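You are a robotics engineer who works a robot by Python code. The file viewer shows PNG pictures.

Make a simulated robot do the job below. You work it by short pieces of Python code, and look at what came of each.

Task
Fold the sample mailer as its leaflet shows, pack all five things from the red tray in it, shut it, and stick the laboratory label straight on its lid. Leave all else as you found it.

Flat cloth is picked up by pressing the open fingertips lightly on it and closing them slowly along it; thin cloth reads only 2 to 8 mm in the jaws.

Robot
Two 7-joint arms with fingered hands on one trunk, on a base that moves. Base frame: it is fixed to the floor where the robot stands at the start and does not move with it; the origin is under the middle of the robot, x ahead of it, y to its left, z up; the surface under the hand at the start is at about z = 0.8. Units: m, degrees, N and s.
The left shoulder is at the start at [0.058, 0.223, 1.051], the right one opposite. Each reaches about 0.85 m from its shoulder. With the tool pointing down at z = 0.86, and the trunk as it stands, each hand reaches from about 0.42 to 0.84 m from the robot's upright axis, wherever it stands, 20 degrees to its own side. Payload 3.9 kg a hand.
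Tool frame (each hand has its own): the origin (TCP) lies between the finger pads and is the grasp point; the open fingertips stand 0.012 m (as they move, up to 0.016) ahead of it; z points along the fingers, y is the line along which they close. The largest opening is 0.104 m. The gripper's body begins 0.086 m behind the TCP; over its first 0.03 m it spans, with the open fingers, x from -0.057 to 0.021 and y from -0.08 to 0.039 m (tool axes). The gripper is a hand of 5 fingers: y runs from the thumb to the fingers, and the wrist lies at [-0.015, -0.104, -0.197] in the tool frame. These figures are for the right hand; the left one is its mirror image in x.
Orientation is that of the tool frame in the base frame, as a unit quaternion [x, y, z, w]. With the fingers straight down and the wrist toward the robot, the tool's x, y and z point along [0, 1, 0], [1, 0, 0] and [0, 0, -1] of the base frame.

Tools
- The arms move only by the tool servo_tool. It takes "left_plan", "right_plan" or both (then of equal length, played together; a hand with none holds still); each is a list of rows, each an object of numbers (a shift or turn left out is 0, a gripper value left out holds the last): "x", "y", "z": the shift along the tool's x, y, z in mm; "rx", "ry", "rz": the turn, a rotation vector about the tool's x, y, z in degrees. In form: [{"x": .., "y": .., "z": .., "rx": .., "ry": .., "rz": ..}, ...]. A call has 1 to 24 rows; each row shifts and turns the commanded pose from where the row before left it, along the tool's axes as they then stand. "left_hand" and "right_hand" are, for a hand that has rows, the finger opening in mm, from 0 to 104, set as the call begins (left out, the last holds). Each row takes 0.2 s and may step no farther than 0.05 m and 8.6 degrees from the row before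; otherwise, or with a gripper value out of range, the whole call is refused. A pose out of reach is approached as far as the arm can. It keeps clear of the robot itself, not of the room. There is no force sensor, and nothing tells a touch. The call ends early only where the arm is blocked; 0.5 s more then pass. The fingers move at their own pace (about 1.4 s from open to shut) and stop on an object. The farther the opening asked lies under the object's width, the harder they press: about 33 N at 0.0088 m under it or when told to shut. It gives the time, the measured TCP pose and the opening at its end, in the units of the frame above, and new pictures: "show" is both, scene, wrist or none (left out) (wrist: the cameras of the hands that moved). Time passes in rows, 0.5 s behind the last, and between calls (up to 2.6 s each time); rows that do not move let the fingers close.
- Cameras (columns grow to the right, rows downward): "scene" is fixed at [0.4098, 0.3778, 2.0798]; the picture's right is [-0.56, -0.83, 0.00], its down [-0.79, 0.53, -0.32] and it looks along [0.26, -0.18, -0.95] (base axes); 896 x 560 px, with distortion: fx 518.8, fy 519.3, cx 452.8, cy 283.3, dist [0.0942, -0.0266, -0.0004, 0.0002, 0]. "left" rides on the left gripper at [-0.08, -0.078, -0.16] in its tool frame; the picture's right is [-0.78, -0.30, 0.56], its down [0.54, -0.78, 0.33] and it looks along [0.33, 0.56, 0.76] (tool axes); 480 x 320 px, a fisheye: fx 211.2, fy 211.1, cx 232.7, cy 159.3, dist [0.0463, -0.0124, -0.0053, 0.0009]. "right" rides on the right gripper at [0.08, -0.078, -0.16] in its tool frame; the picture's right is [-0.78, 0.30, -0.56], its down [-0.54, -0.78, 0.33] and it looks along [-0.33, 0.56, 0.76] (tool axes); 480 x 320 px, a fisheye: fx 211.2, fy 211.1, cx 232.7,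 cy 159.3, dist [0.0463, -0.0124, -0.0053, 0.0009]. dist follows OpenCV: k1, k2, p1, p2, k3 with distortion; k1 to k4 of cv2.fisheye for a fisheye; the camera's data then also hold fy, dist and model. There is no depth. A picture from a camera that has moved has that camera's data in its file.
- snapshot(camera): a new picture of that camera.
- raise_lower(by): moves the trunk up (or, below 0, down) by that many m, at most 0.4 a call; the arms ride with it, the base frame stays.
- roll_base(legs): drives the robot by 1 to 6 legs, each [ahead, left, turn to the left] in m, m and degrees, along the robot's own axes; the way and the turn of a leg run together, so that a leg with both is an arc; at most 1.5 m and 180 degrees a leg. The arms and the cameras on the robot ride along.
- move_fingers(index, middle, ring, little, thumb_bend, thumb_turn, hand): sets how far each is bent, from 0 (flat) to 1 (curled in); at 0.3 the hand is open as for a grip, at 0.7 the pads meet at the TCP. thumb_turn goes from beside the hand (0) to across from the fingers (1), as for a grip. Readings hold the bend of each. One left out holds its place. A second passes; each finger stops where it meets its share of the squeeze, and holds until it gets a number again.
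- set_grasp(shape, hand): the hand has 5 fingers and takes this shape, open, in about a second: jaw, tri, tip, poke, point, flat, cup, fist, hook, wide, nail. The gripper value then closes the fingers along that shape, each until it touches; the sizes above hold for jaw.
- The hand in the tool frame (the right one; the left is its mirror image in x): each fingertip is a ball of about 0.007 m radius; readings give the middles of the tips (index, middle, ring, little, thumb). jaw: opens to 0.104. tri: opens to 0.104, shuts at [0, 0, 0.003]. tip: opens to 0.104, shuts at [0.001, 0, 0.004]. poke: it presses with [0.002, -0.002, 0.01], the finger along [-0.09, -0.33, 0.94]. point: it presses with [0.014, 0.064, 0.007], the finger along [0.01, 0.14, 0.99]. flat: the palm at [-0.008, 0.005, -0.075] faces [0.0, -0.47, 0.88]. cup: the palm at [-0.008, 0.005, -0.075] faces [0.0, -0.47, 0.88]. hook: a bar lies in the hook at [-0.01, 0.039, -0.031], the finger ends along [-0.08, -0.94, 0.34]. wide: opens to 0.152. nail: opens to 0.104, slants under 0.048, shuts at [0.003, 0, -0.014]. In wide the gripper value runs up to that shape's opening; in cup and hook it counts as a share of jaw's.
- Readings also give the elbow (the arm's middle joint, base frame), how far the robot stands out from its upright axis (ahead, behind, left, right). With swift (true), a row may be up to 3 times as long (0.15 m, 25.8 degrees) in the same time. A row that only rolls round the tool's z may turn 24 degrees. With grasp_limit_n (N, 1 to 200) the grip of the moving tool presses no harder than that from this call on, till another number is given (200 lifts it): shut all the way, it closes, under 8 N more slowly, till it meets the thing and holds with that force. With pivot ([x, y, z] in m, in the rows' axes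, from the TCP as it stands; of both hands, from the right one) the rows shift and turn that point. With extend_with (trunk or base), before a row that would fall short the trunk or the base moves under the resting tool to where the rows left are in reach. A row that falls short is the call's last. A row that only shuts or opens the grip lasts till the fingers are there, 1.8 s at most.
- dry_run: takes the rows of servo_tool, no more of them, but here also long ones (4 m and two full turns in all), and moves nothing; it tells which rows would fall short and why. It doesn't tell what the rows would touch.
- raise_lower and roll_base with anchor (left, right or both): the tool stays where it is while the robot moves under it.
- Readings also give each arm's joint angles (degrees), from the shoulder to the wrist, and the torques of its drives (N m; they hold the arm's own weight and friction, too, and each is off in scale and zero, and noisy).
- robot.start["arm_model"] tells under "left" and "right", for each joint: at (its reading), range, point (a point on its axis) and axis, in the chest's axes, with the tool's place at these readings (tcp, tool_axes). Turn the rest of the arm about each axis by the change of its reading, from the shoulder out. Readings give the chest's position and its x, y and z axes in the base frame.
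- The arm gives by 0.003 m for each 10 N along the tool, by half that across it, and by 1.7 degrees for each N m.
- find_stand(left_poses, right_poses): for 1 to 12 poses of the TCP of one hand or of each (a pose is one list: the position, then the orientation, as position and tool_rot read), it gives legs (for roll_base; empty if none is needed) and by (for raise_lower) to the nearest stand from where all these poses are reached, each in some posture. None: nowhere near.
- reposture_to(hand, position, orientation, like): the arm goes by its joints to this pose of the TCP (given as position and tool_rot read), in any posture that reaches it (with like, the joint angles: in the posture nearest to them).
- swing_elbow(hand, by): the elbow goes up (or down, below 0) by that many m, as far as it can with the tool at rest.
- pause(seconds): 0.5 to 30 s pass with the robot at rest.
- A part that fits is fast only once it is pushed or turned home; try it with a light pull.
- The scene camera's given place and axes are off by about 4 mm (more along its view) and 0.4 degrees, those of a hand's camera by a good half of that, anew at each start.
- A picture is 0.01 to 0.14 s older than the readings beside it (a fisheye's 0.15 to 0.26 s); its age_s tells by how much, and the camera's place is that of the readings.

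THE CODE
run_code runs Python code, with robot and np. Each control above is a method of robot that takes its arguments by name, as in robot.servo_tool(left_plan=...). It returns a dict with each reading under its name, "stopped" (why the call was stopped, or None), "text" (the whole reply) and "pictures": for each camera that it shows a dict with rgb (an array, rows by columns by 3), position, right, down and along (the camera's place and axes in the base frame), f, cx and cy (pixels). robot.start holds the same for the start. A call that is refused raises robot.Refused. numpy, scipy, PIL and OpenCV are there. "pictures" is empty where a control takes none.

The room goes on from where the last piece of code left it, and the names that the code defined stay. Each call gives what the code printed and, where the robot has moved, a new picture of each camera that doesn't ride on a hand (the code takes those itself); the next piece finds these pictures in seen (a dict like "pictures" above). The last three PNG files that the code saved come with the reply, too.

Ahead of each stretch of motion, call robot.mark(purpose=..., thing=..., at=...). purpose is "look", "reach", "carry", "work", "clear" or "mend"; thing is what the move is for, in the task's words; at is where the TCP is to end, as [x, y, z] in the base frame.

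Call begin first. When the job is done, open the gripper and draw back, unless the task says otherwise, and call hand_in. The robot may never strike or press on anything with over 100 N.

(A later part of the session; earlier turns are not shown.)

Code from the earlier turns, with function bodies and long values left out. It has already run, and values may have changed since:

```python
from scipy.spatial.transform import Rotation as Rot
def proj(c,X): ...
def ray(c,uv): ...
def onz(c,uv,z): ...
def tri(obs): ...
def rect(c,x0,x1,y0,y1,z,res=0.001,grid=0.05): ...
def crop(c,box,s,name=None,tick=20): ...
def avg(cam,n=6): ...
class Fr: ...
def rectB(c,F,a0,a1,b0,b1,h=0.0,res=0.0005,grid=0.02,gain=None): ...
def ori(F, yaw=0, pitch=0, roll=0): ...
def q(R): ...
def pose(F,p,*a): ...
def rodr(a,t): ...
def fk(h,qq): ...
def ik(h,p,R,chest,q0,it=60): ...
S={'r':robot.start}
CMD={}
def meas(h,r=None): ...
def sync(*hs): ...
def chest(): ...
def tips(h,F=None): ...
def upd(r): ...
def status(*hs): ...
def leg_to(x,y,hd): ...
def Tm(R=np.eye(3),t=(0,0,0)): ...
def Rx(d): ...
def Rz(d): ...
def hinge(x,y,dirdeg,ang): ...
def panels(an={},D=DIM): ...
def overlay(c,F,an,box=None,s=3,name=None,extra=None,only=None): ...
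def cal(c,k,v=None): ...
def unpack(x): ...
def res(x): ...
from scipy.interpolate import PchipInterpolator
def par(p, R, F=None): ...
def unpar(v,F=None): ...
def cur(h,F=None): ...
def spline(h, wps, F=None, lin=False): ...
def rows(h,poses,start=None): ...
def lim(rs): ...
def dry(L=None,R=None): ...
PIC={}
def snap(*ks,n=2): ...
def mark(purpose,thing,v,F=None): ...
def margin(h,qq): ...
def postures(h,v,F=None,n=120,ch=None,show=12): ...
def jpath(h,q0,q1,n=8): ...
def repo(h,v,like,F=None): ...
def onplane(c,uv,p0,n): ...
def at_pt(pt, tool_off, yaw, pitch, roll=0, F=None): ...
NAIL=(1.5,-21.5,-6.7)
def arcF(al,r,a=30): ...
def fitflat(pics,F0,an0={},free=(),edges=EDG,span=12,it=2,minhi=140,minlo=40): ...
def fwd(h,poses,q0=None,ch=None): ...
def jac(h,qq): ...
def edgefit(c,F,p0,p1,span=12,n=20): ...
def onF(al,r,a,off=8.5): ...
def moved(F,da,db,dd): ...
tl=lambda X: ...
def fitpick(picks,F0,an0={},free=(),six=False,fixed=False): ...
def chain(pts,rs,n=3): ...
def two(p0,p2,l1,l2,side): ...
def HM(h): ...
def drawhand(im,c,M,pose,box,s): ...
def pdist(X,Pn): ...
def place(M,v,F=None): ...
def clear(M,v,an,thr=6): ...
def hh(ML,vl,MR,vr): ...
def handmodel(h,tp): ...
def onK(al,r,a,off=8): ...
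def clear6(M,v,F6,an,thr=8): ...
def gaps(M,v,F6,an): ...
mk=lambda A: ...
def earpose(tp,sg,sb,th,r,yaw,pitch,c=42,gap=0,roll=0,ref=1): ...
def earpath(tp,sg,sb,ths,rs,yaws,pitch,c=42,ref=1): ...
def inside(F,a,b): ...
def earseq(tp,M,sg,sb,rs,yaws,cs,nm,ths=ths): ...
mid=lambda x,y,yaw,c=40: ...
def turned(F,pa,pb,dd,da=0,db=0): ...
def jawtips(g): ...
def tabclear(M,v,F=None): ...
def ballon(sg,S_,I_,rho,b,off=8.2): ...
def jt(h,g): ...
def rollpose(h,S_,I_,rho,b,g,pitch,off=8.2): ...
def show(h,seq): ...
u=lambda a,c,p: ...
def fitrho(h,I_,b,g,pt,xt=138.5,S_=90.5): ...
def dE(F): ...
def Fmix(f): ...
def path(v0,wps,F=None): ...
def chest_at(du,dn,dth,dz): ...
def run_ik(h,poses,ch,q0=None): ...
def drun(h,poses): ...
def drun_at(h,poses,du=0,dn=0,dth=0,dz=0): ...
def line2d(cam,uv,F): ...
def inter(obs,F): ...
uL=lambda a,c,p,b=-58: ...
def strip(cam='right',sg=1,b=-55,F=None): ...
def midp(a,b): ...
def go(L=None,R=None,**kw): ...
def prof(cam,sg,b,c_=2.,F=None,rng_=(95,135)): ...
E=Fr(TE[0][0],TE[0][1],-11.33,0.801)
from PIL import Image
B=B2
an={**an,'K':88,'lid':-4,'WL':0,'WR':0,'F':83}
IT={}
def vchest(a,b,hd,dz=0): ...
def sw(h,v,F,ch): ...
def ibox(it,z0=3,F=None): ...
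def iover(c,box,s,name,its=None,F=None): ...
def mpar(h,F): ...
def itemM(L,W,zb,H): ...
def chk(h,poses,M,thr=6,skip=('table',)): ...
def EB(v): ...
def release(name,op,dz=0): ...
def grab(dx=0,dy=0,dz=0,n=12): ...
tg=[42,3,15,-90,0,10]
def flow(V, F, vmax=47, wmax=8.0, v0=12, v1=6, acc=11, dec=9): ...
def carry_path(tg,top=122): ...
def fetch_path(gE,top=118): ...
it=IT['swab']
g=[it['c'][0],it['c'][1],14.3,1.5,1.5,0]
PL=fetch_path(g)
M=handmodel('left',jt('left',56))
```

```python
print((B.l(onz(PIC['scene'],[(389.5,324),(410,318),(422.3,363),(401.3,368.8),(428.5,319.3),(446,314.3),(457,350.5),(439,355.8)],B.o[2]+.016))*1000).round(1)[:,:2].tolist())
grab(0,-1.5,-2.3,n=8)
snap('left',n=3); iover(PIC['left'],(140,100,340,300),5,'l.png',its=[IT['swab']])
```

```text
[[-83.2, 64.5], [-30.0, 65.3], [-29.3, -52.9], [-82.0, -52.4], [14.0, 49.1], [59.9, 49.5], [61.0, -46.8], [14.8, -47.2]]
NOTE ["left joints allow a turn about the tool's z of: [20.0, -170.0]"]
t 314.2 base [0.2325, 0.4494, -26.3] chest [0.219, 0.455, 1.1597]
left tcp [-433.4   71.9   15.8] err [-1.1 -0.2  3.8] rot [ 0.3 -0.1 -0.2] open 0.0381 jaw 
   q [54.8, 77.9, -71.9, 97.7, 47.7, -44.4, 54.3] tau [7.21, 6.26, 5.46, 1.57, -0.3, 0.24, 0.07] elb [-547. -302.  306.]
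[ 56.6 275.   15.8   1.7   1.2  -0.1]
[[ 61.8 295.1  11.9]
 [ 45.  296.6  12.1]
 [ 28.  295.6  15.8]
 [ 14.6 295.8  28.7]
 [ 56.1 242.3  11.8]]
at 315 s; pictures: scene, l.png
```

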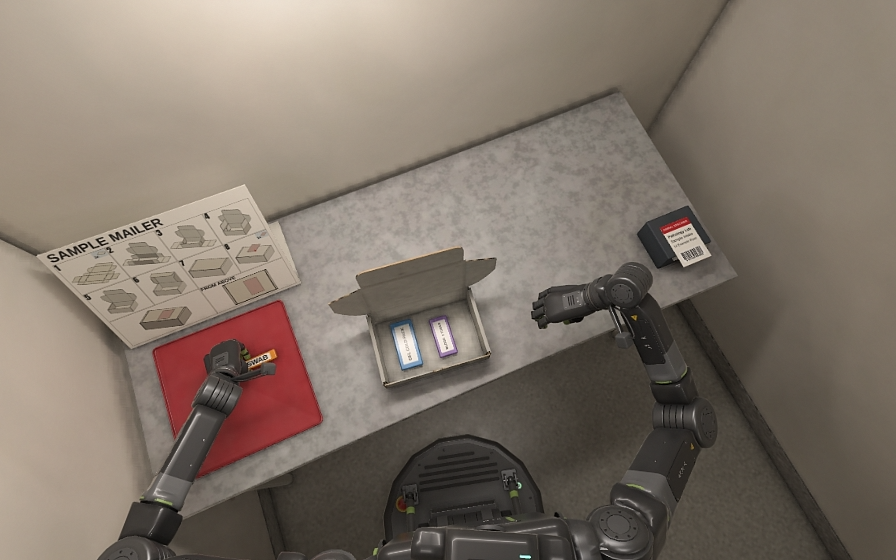

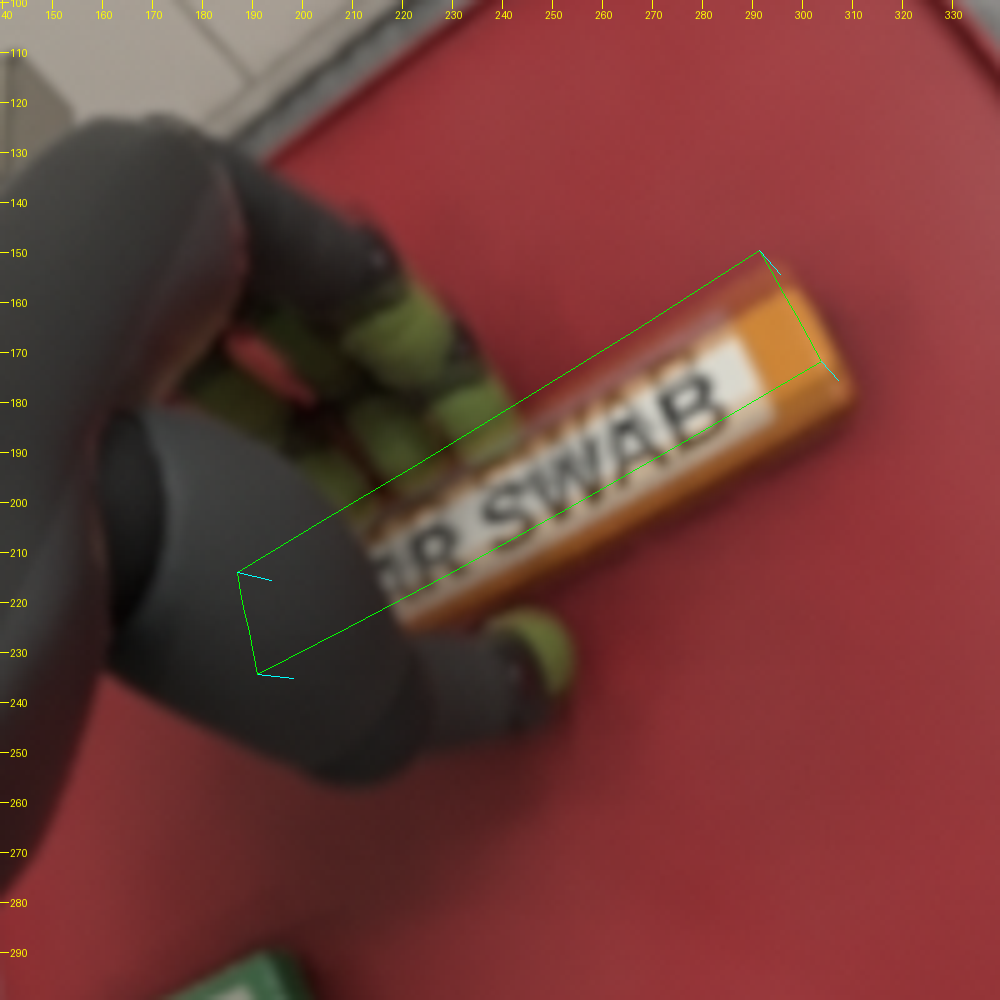

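```python
p,R=CMD['left']; go(L=[(p+[0,0,.002],R)]*2)
print(mpar('left',E).round(1)); print(tips('left',E).round(1))
snap('left',n=2); iover(PIC['left'],(140,100,340,300),5,'l.png',its=[IT['swab']])
```

```text
NOTE ["left joints allow a turn about the tool's z of: [20.0, -170.0]"]
t 315.8 base [0.2325, 0.4494, -26.3] chest [0.2195, 0.455, 1.1597]
left tcp [-433.1   73.8   16.1] err [-0.9  1.7  2.1] rot [-0.1 -0.1 -0.2] open 0.0094 jaw 
   q [54.8, 77.9, -71.8, 97.8, 47.4, -44.4, 54.5] tau [6.88, 6.78, 5.76, 1.93, -0.39, 0.3, 0.21] elb [-551. -302.  306.]
[ 57.1 276.9  16.1   1.7   1.6  -0.1]
[[ 62.7 285.5  10.9]
 [ 45.5 285.1  11.8]
 [ 29.6 283.1  16.2]
 [ 15.1 278.4  28.6]
 [ 58.  251.5  11.1]]
at 316 s; pictures: scene, l.png
```

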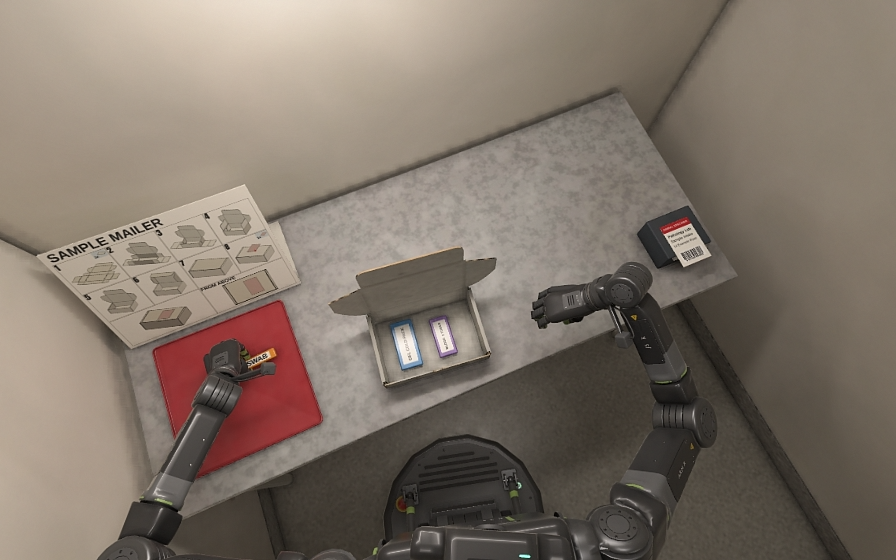

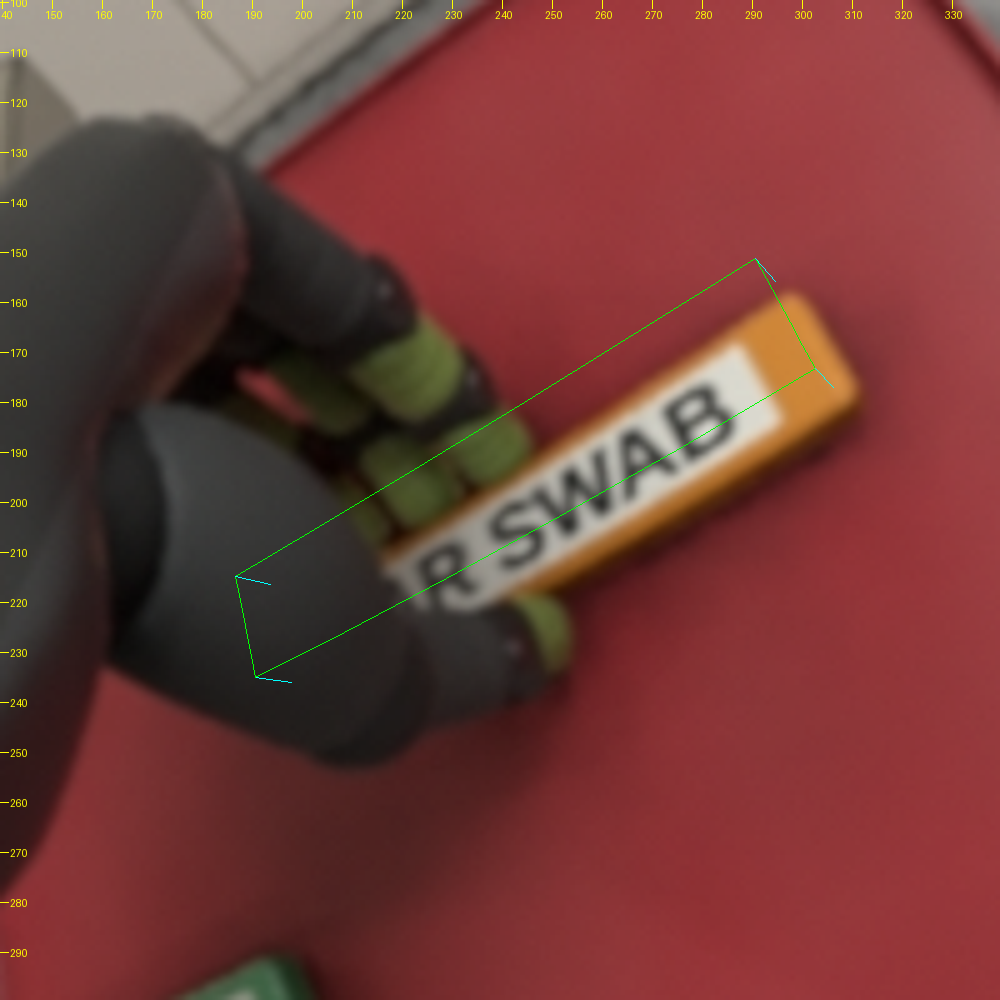

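```python
tg=[41,5,31,-90,1.5,0]
def carry_path(tg,top=122):
    v=cur('left',B); tg=np.array(tg,float); mix=lambda f,c,b=None:[v[0]+(tg[0]-v[0])*f,v[1]+(tg[1]-v[1])*f if b is None else b,c,*(v[3:]+(tg[3:]-v[3:])*f)]
    f=(-190-v[0])/(tg[0]-v[0]); L=tg[0]-v[0]
    V=[v,mix(0.002,v[2]+22),mix(50/L,v[2]+62,v[1]+(-20-v[1])*min(.8,50/L/f)),mix(f,top,-20),mix(1-32/L,top-2,tg[1]-3),mix(1-2/L,top-30),mix(1,top-55),tg]
    return flow(V,B,v0=6,acc=9,dec=8,v1=5)
PL=carry_path(tg); M=handmodel('left',jt('left',34)); M['item']=itemM(130,24,12,11); chk('left',PL,M)
assert len(PL)<=24
mark('carry','ear swab',tg)
go(L=PL)
print(tips('left').round(1))
snap('left','right',n=2); overlay(PIC['left'],B,an,(100,40,400,320),3.5,'l.png',only=['base']); crop(PIC['right'],(180,20,330,140),6,'r.png')
```

```text
clear {} rows 20 max step [43.5  7.7]
NOTE ["left joints allow a turn about the tool's z of: [130.0, -190.0]"]
t 321.0 base [0.2325, 0.4494, -26.3] chest [0.2198, 0.453, 1.1579]
left tcp [40.1  7.8 31.2] err [-0.9  2.8  0.2] rot [0.  0.1 0. ] open 0.0 jaw 
   q [66.6, 26.4, -74.5, 86.3, 85.2, -57.0, -31.2] tau [14.78, -0.69, 7.27, 4.24, 0.5, 0.5, 0.12] elb [-338. -129.  226.]
[[44.2  0.9 27.7]
 [42.4 18.8 27.4]
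 [44.3 34.1 31.4]
 [44.2 49.5 43.8]
 [36.8  8.2 29.5]]
at 321 s; pictures: scene, l.png, r.png
```

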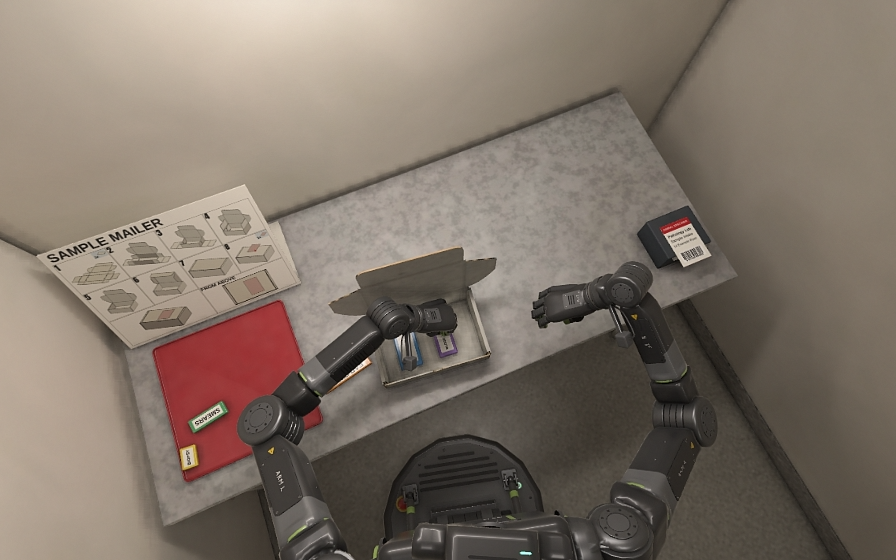

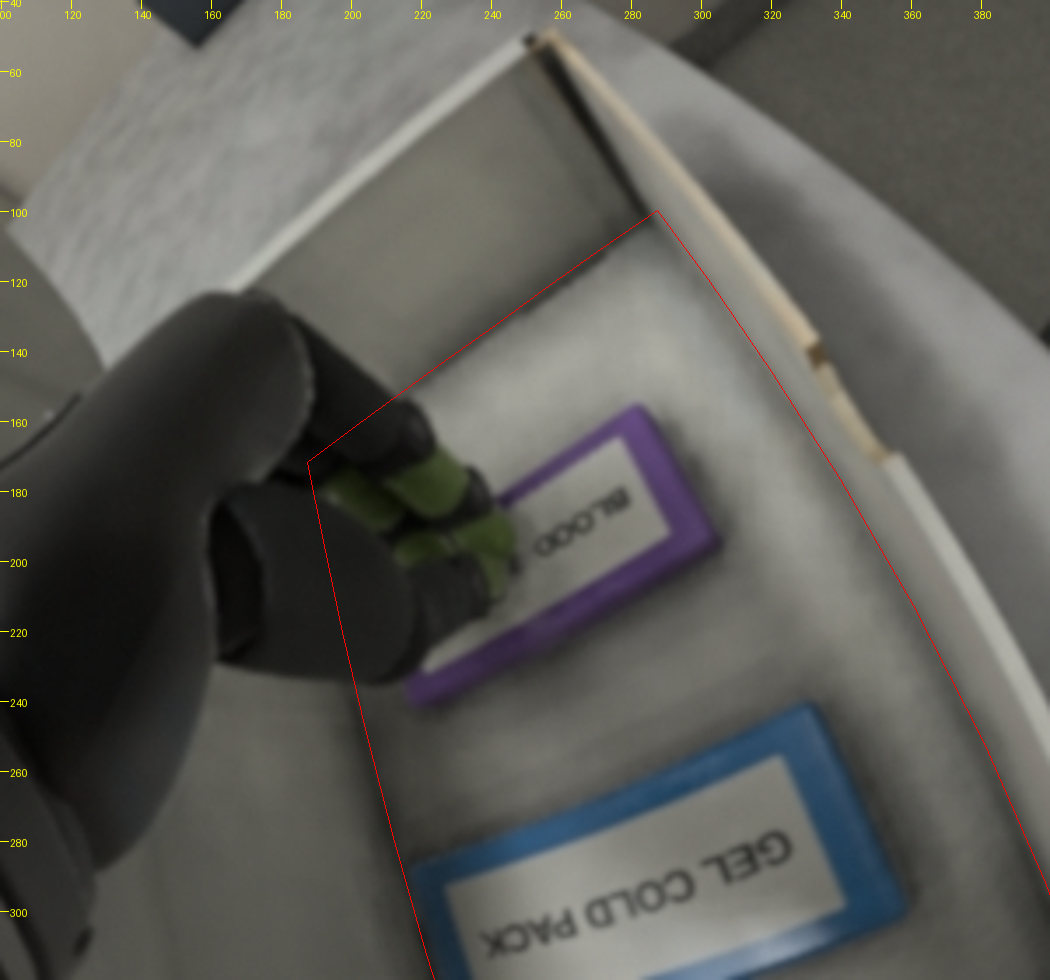

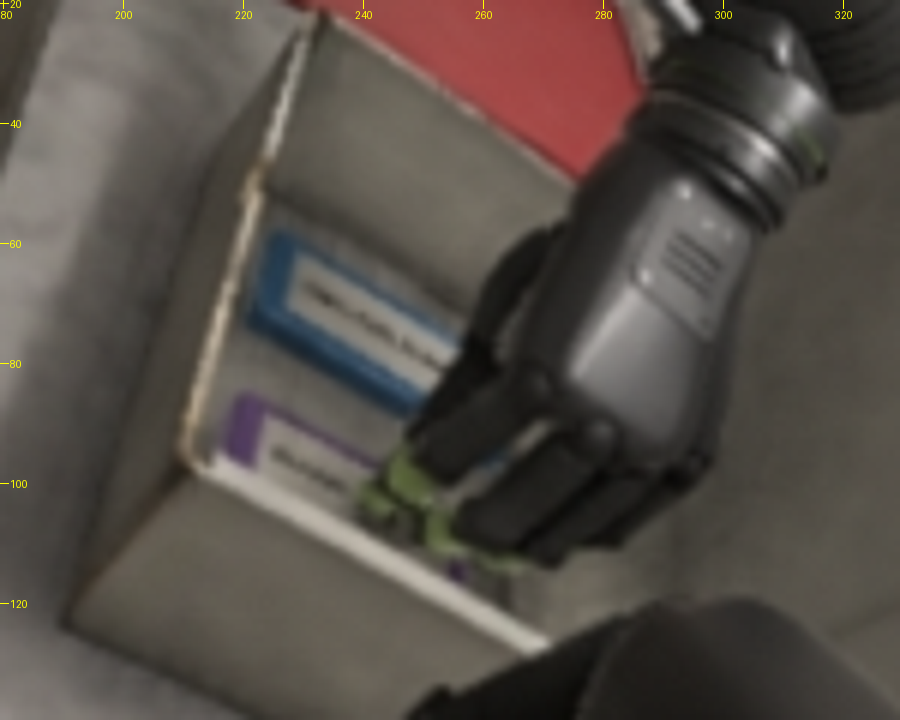

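```python
snap('scene','left',n=4)
crop(PIC['scene'],(300,330,400,410),12,'sc.png',tick=5); crop(PIC['left'],(0,0,480,320),3,'l.png')
print(robot.start['text'][:200]); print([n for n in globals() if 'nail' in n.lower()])
```

```text
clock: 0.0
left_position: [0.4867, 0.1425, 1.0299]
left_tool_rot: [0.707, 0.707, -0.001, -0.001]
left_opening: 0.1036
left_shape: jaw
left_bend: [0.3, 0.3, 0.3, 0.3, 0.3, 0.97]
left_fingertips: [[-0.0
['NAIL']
at 321 s; pictures: sc.png, l.png
```

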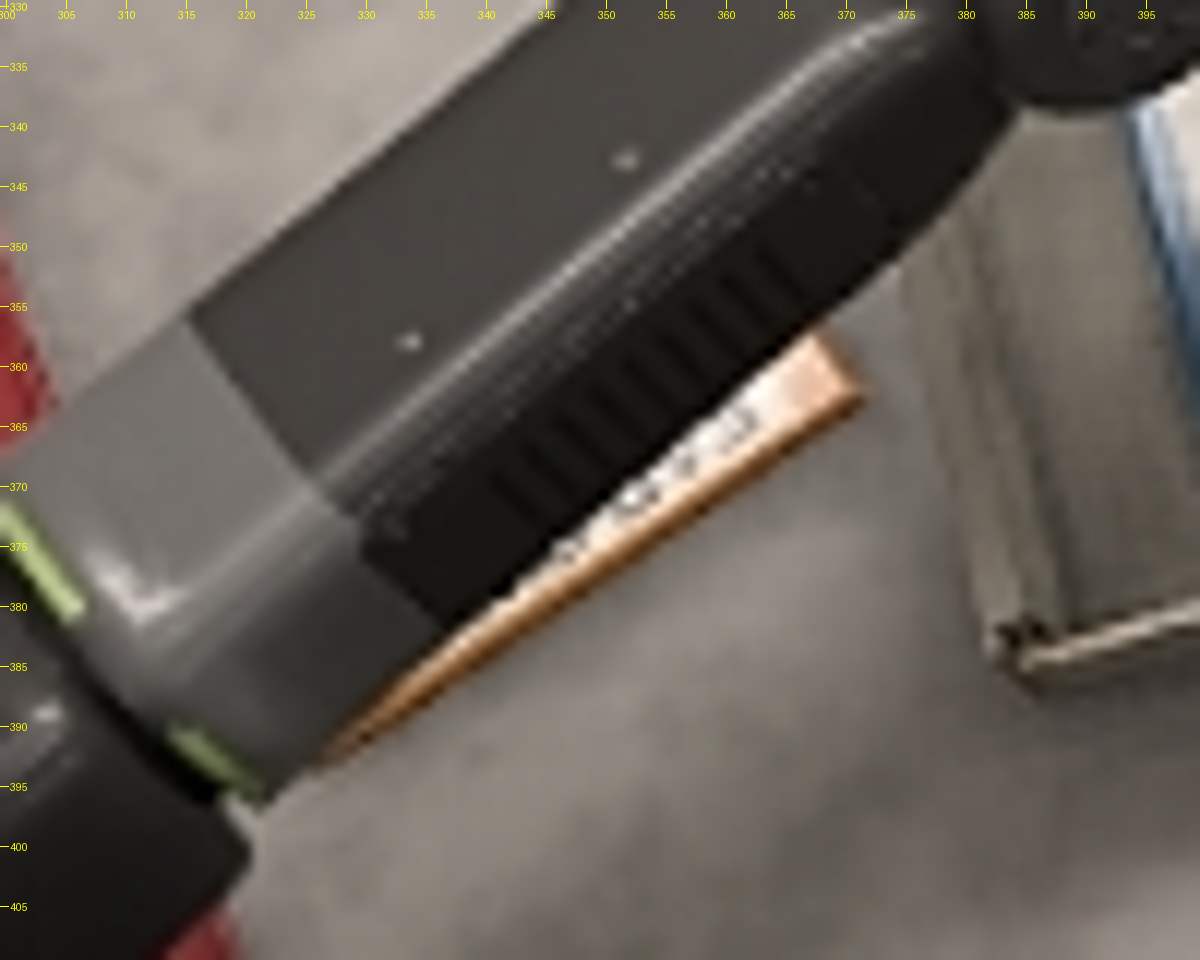

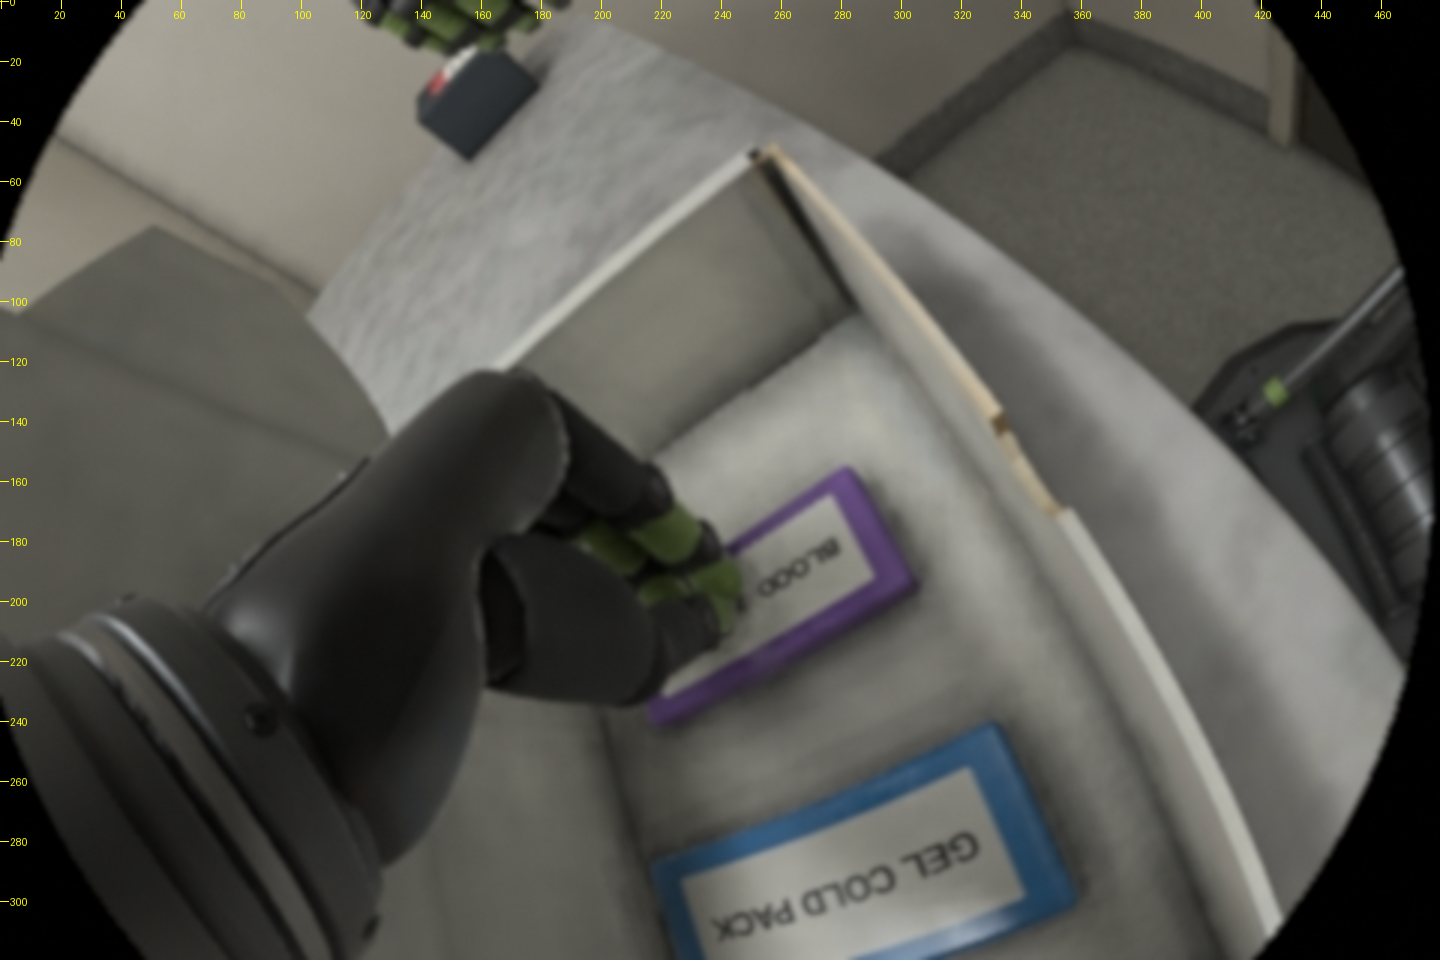

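```python
print(NAIL)
Q=onz(PIC['scene'],[(371.3,361.5),(367.5,356.5),(326,392)],B.o[2]+.009); print((B.l(Q)*1000).round(1),(E.l(Q)*1000).round(1))
def rect_from(Q,W):
    e1=(Q[0]-Q[2]); e1/=np.linalg.norm(e1); return e1
Qb=B.l(Q)[:,:2]*1000; e1=Qb[0]-Qb[2]; e1/=np.linalg.norm(e1); e2=np.array([-e1[1],e1[0]]); c=Qb[0]-e1*64+e2*11.5; print(c,np.degrees(np.arctan2(e1[1],e1[0])))
```

```text
(1.5, -21.5, -6.7)
[[-148.8  -13.2    9. ]
 [-155.     1.4    9. ]
 [-269.2  -54.3    9. ]] [[328.5 155.5   9. ]
 [324.2 170.8   9. ]
 [204.  129.5   9. ]]
[-213.1034  -23.0256] 18.8595105685753
at 321 s; pictures: none, as the robot has not moved
```

```python
v=cur('left',B); h=[-213,-23,62,19,0,0]
PL=flow([v,[41,5,60,-90,1.5,0],[36,3,100,-82,1,0],[-20,-8,120,-58,1,0],[-140,-25,122,-15,0,0],[-205,-24,100,12,0,0],h],B,v1=12)
M=handmodel('left',jt('left',50)); chk('left',PL,M)
mark('mend','ear swab',h)
go(L=PL,lh=50,grasp_limit_n=20)
r=upd(robot.set_grasp(shape='nail',hand='left')); print(np.array(r['left_fingertips'])*1000, r['left_bend'],r['left_opening'])
snap('left','scene',n=3); crop(PIC['left'],(120,80,360,320),4.5,'l.png',tick=10); crop(PIC['scene'],(300,330,400,410),10,'sc.png',tick=5)
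```

```text
clear {} rows 19 max step [27.3  7.6]
NOTE ["left joints allow a turn about the tool's z of: [250.0, -80.0]"]
t 326.0 base [0.2325, 0.4494, -26.3] chest [0.2204, 0.4535, 1.1589]
left tcp [-213.9  -22.4   61.3] err [-0.9  0.6 -0.7] rot [ 0.1  0.1 -0.2] open 0.0493 jaw 
   q [59.7, 56.8, -72.6, 128.9, 32.4, -95.6, 93.4] tau [10.28, 2.22, 6.05, 3.21, -0.63, -0.11, 0.13] elb [-483. -214.  254.]
[[  0.1  57.9   1.7]
 [  9.2  -3.9 -44.9]
 [ 25.   -7.5 -53.1]
 [ 36.3  -8.9 -59.2]
 [  0.7 -58.7   1.8]] [0.3, 0.92, 0.94, 0.94, 0.35, 0.98] 0.0971
at 327 s; pictures: scene, l.png, sc.png
```

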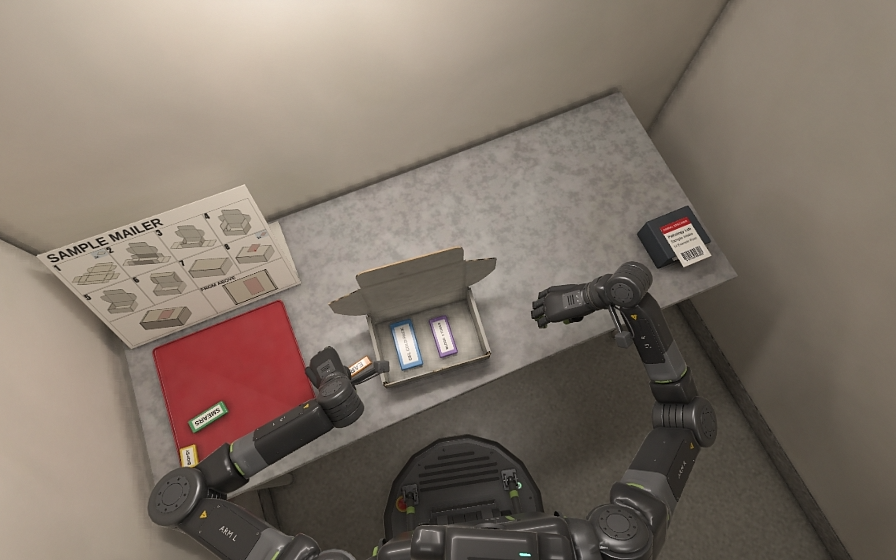

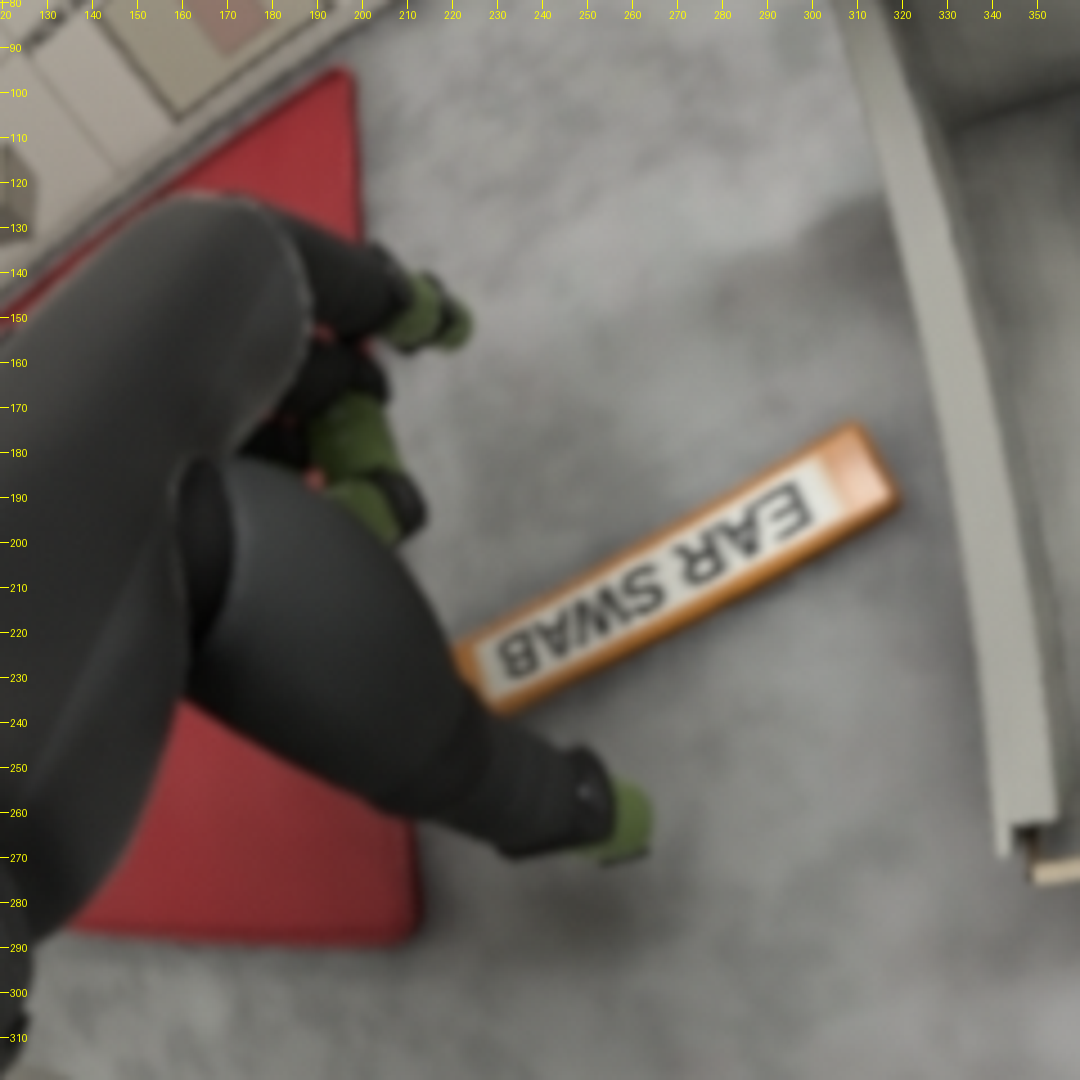

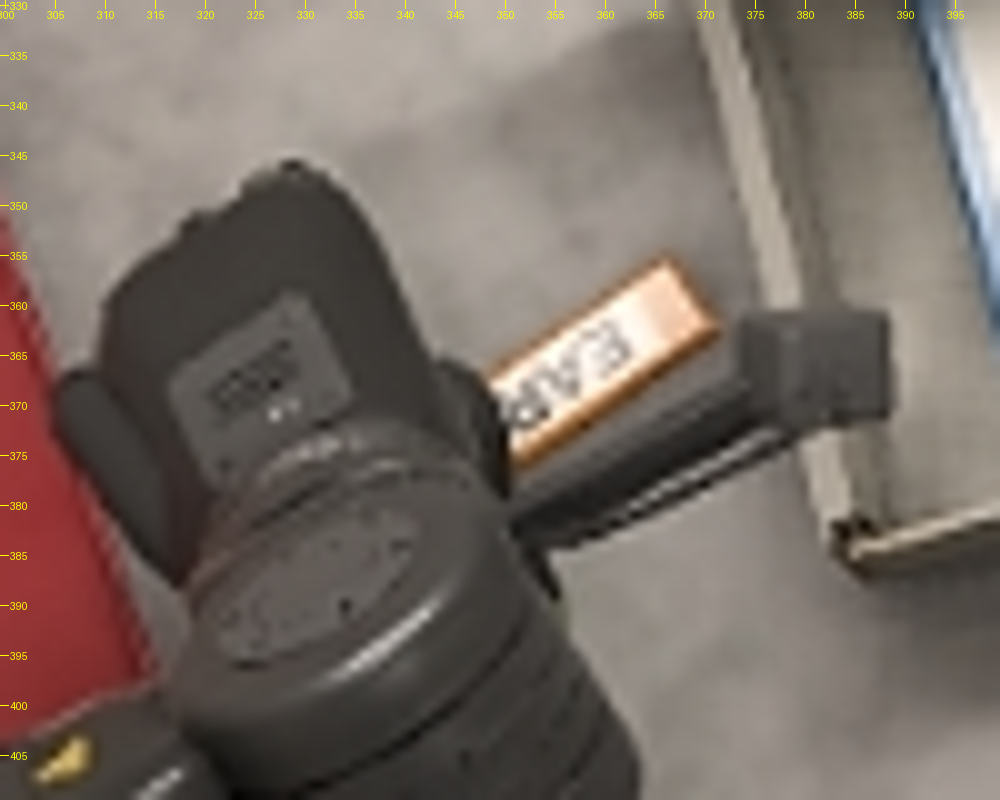

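```python
Q=B.l(onz(PIC['left'],[(309,172.5),(319,190.5),(229,238),(219.8,224.3)],B.o[2]+.007))[:,:2]*1000; print(Q.round(1))
Qs=B.l(onz(PIC['scene'],[(366.3,354.8),(371.2,361.8)],B.o[2]+.007))[:,:2]*1000; print(Qs.round(1))
c=Q.mean(0); e=(Q[0]+Q[1]-Q[2]-Q[3]); yw=np.degrees(np.arctan2(e[1],e[0])); print(c,yw)
g=[c[0]-1,c[1],14,yw,0,0]
mark('mend','ear swab',g)
go(L=spline('left',[(3,(g[0],g[1],30,yw,0,0)),(3,g)],B),lh=34)
print(np.array(S['r']['left_fingertips'])*1000); print(tips('left').round(1))
snap('left',n=2); crop(PIC['left'],(160,120,340,280),6,'l.png',tick=10)
```

```text
[[-156.3    5.6]
 [-148.8  -15.9]
 [-260.6  -54.4]
 [-274.2  -36.6]]
[[-157.1    6.8]
 [-149.4  -13.4]]
[-209.9473  -25.3453] 19.362053546603576
NOTE ["left joints allow a turn about the tool's z of: [250.0, -80.0]"]
t 329.0 base [0.2325, 0.4494, -26.3] chest [0.2198, 0.4539, 1.1608]
left tcp [-212.5  -24.6   13.3] err [-1.6  0.7 -0.7] rot [0.1 0.1 0.2] open 0.0327 nail 
   q [54.9, 55.5, -76.8, 125.2, 25.4, -90.5, 96.0] tau [9.53, 3.68, 5.78, 4.35, -0.64, -0.2, 0.14] elb [-479. -218.  236.]
[[ -1.9  20.1 -15.5]
 [  8.7  -4.3 -48.4]
 [ 24.8  -7.5 -55.7]
 [ 35.9  -8.  -63.1]
 [ -2.3 -24.  -16.3]]
[[-217.3   -5.    28.8]
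 [-219.3  -31.4   61.7]
 [-233.4  -39.7   69. ]
 [-243.7  -43.9   76.5]
 [-202.4  -46.5   29.6]]
at 329 s; pictures: scene, l.png
```

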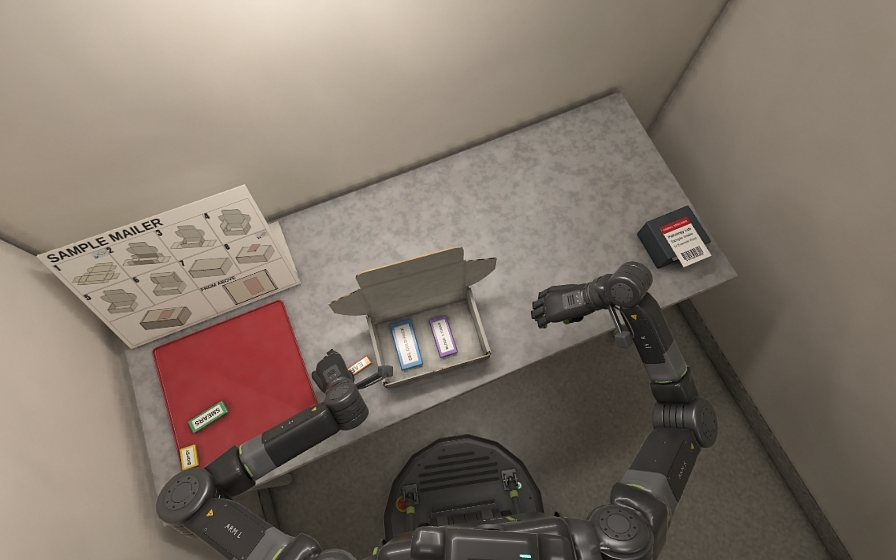

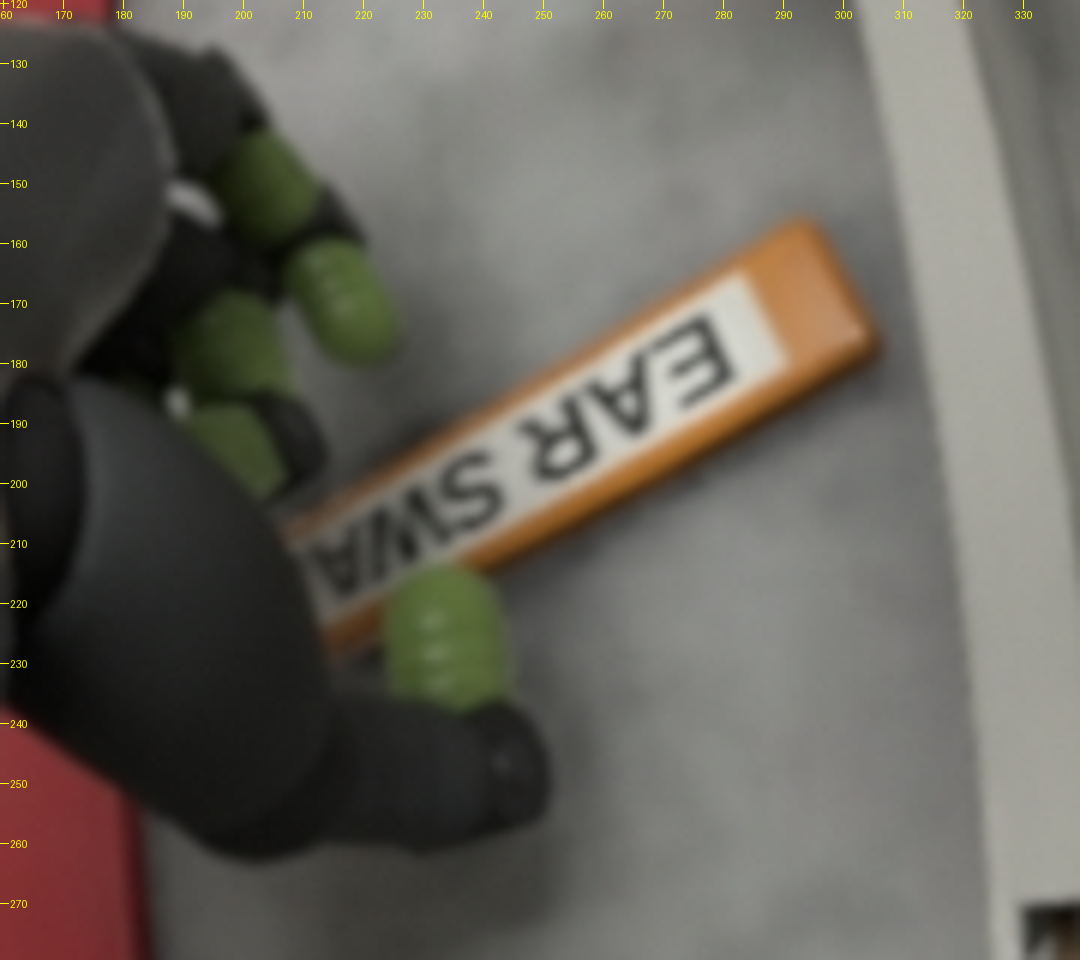

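```python
Q=B.l(onz(PIC['left'],[(293.5,154.8),(305.5,175),(208,206.5),(213.5,226.5)],B.o[2]+.007))[:,:2]*1000
t=np.radians(yw); e2=np.array([-np.sin(t),np.cos(t)]); T=tips('left'); print(((Q-(T[0,:2]+T[4,:2])/2)@e2).round(1))
off=((Q-(T[0,:2]+T[4,:2])/2)@e2).mean(); print(off)
g=[g[0]+e2[0]*off*.5,g[1]+e2[1]*off*.5,-8.5,yw,0,0]
go(L=spline('left',[(2,(g[0],g[1],-2,yw,0,0)),(2,g)],B))
print(tips('left').round(1)[[0,4]])
snap('left',n=2); crop(PIC['left'],(160,120,340,280),6,'l.png',tick=10)
```

```text
[12.7 -9.5 13.9 -8.8]
2.1101481851931725
NOTE ["left joints allow a turn about the tool's z of: [250.0, -80.0]"]
t 330.2 base [0.2325, 0.4494, -26.3] chest [0.2196, 0.4539, 1.1608]
left tcp [-213.2  -23.4   -8.2] err [-1.9  1.   0.3] rot [0.1 0.1 0.2] open 0.0339 nail 
   q [52.7, 54.6, -77.8, 122.7, 22.6, -88.2, 96.6] tau [8.66, 3.27, 5.03, 3.99, -0.53, -0.14, 0.21] elb [-477. -223.  230.]
[[-219.4   -0.3    6.4]
 [-202.7  -47.     6. ]]
at 330 s; pictures: scene, l.png
```

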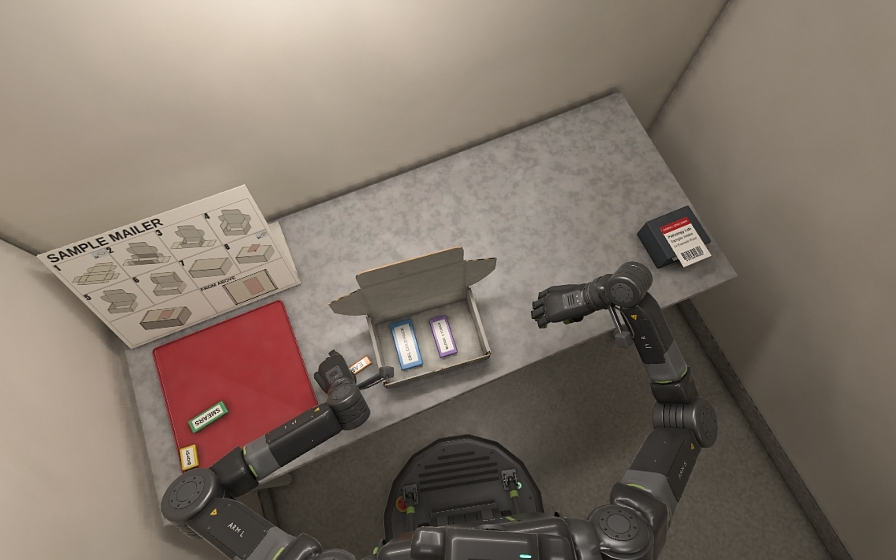

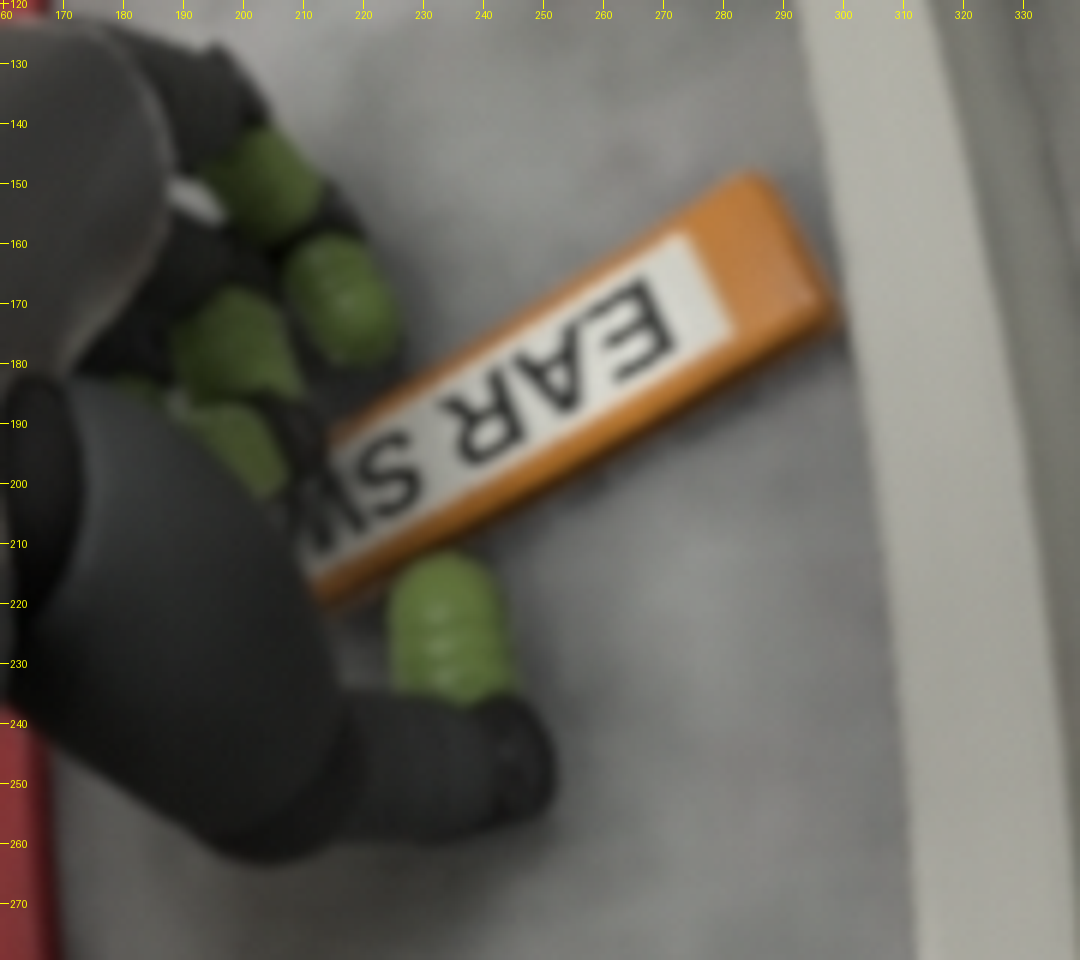

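```python
go(L=[CMD['left']],lh=0,grasp_limit_n=5)
print(np.array(S['r']['left_fingertips'])[[0,4]]*1000); print(tips('left').round(1)[[0,4]])
snap('left',n=1); a=crop(PIC['left'],(160,120,340,280),4,tick=10)
v=cur('left',B); go(L=spline('left',[(4,(v[0],v[1],v[2]+32,v[3],0,0))],B))
print(np.array(S['r']['left_fingertips'])[[0,4]]*1000)
snap('left',n=1); b=crop(PIC['left'],(160,120,340,280),4,tick=10)
Image.fromarray(np.hstack([np.array(a),np.array(b)])).save('l.png')
```

```text
NOTE ["left joints allow a turn about the tool's z of: [250.0, -80.0]"]
t 331.7 base [0.2325, 0.4494, -26.3] chest [0.2195, 0.454, 1.1608]
left tcp [-213.3  -23.7   -8.1] err [-2.   0.6  0.4] rot [0.1 0.1 0.2] open 0.0199 nail 
   q [52.7, 54.7, -77.8, 122.7, 22.6, -88.2, 96.6] tau [8.84, 3.17, 5.11, 4.24, -0.42, -0.08, 0.17] elb [-477. -223.  230.]
[[ -2.8  17.7 -14.1]
 [ -3.1 -17.7 -15.3]]
[[-216.5   -6.1    6. ]
 [-204.6  -39.4    7.2]]
NOTE ["left joints allow a turn about the tool's z of: [250.0, -80.0]"]
t 333.1 base [0.2325, 0.4494, -26.3] chest [0.22, 0.4536, 1.1596]
left tcp [-211.4  -22.6   24. ] err [-0.1  1.7  0.5] rot [0.1 0.1 0.2] open 0.0192 nail 
   q [56.6, 55.7, -76.5, 126.0, 27.1, -91.7, 95.6] tau [9.74, 2.6, 6.06, 3.8, -0.64, -0.23, 0.13] elb [-478. -218.  242.]
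[[ -2.8  17.7 -14.1]
 [ -3.1 -17.7 -15.3]]
at 333 s; pictures: scene, l.png
```

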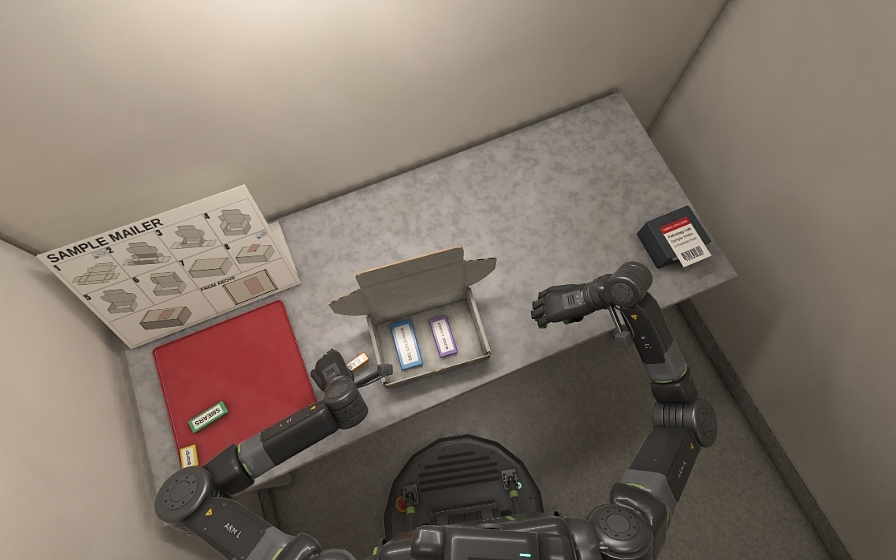

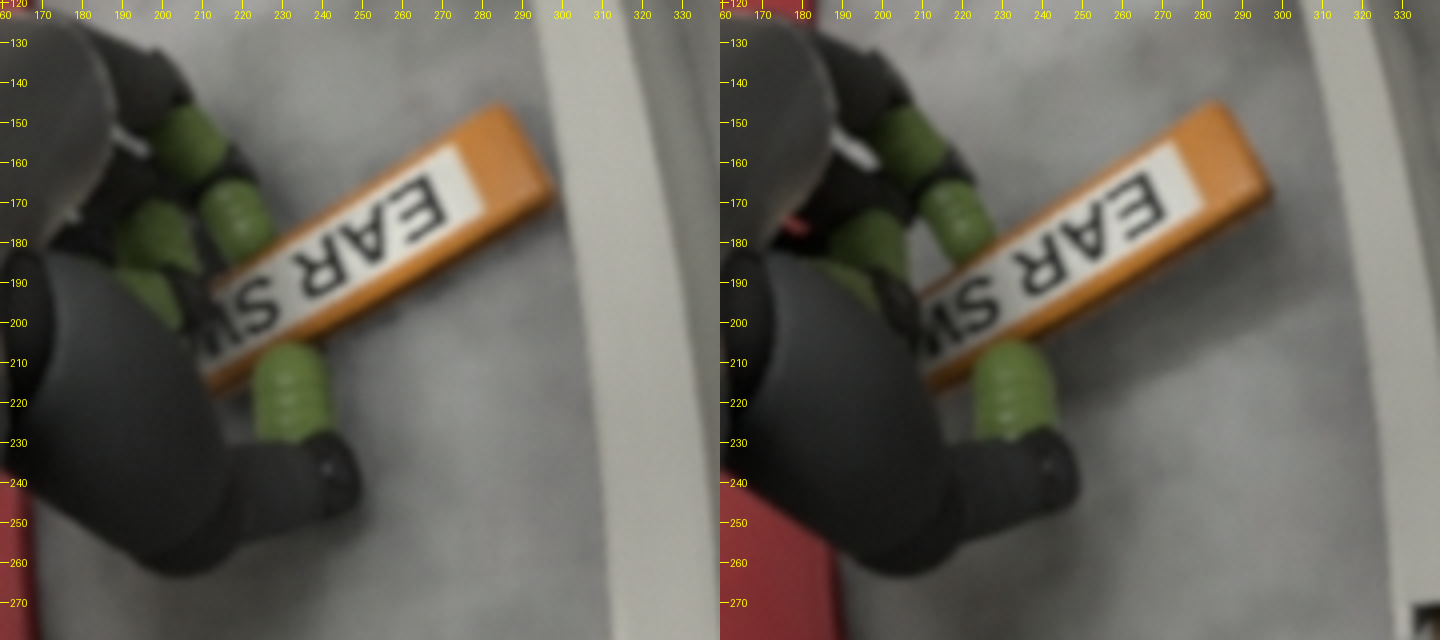

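```python
TP=np.array(S['r']['left_fingertips'])*1000; TP[0,1]+=6; TP[4,1]-=6
MN=handmodel('left',TP); print({k:(round((v[:,1]-v[:,3]).min()),round((v[:,1]+v[:,3]).max())) for k,v in MN.items()})
for v in ([-54,6,8,-90,0,0],[37,6,9,-90,0,0],[-8,5,-6,0,0,0],[85,5,-6,0,0,0]): print(v,[x for x in clear(MN,v,an,thr=15) if x[1] not in('table','FL','FR','KL','KR','SL','SR')])
snap('right',n=4)
its=[dict(c=np.array([-56.1,6.1]),L=118,W=52,yaw=90.5,h=16,z0=1.6),dict(c=np.array([37.4,1.1]),L=97,W=45.5,yaw=90.5,h=16,z0=1.6)]
iover(PIC['right'],(200,40,290,120),12,'r.png',its=its,F=B)
```

```text
{'wrist': (-150, -26), 'palm': (-60, 38), 'cam': (-107, -65), 'f0': (12, 64), 'f1': (-15, 35), 'f2': (-21, 32), 'f3': (-21, 26), 'th': (-65, -11)}
[-54, 6, 8, -90, 0, 0] [('th', 'IL', 2)]
[37, 6, 9, -90, 0, 0] []
[-8, 5, -6, 0, 0, 0] [('f0', 'K', 13)]
[85, 5, -6, 0, 0, 0] [('palm', 'IR', 12), ('f0', 'K', 13), ('th', 'IR', 13)]
at 333 s; pictures: r.png
```

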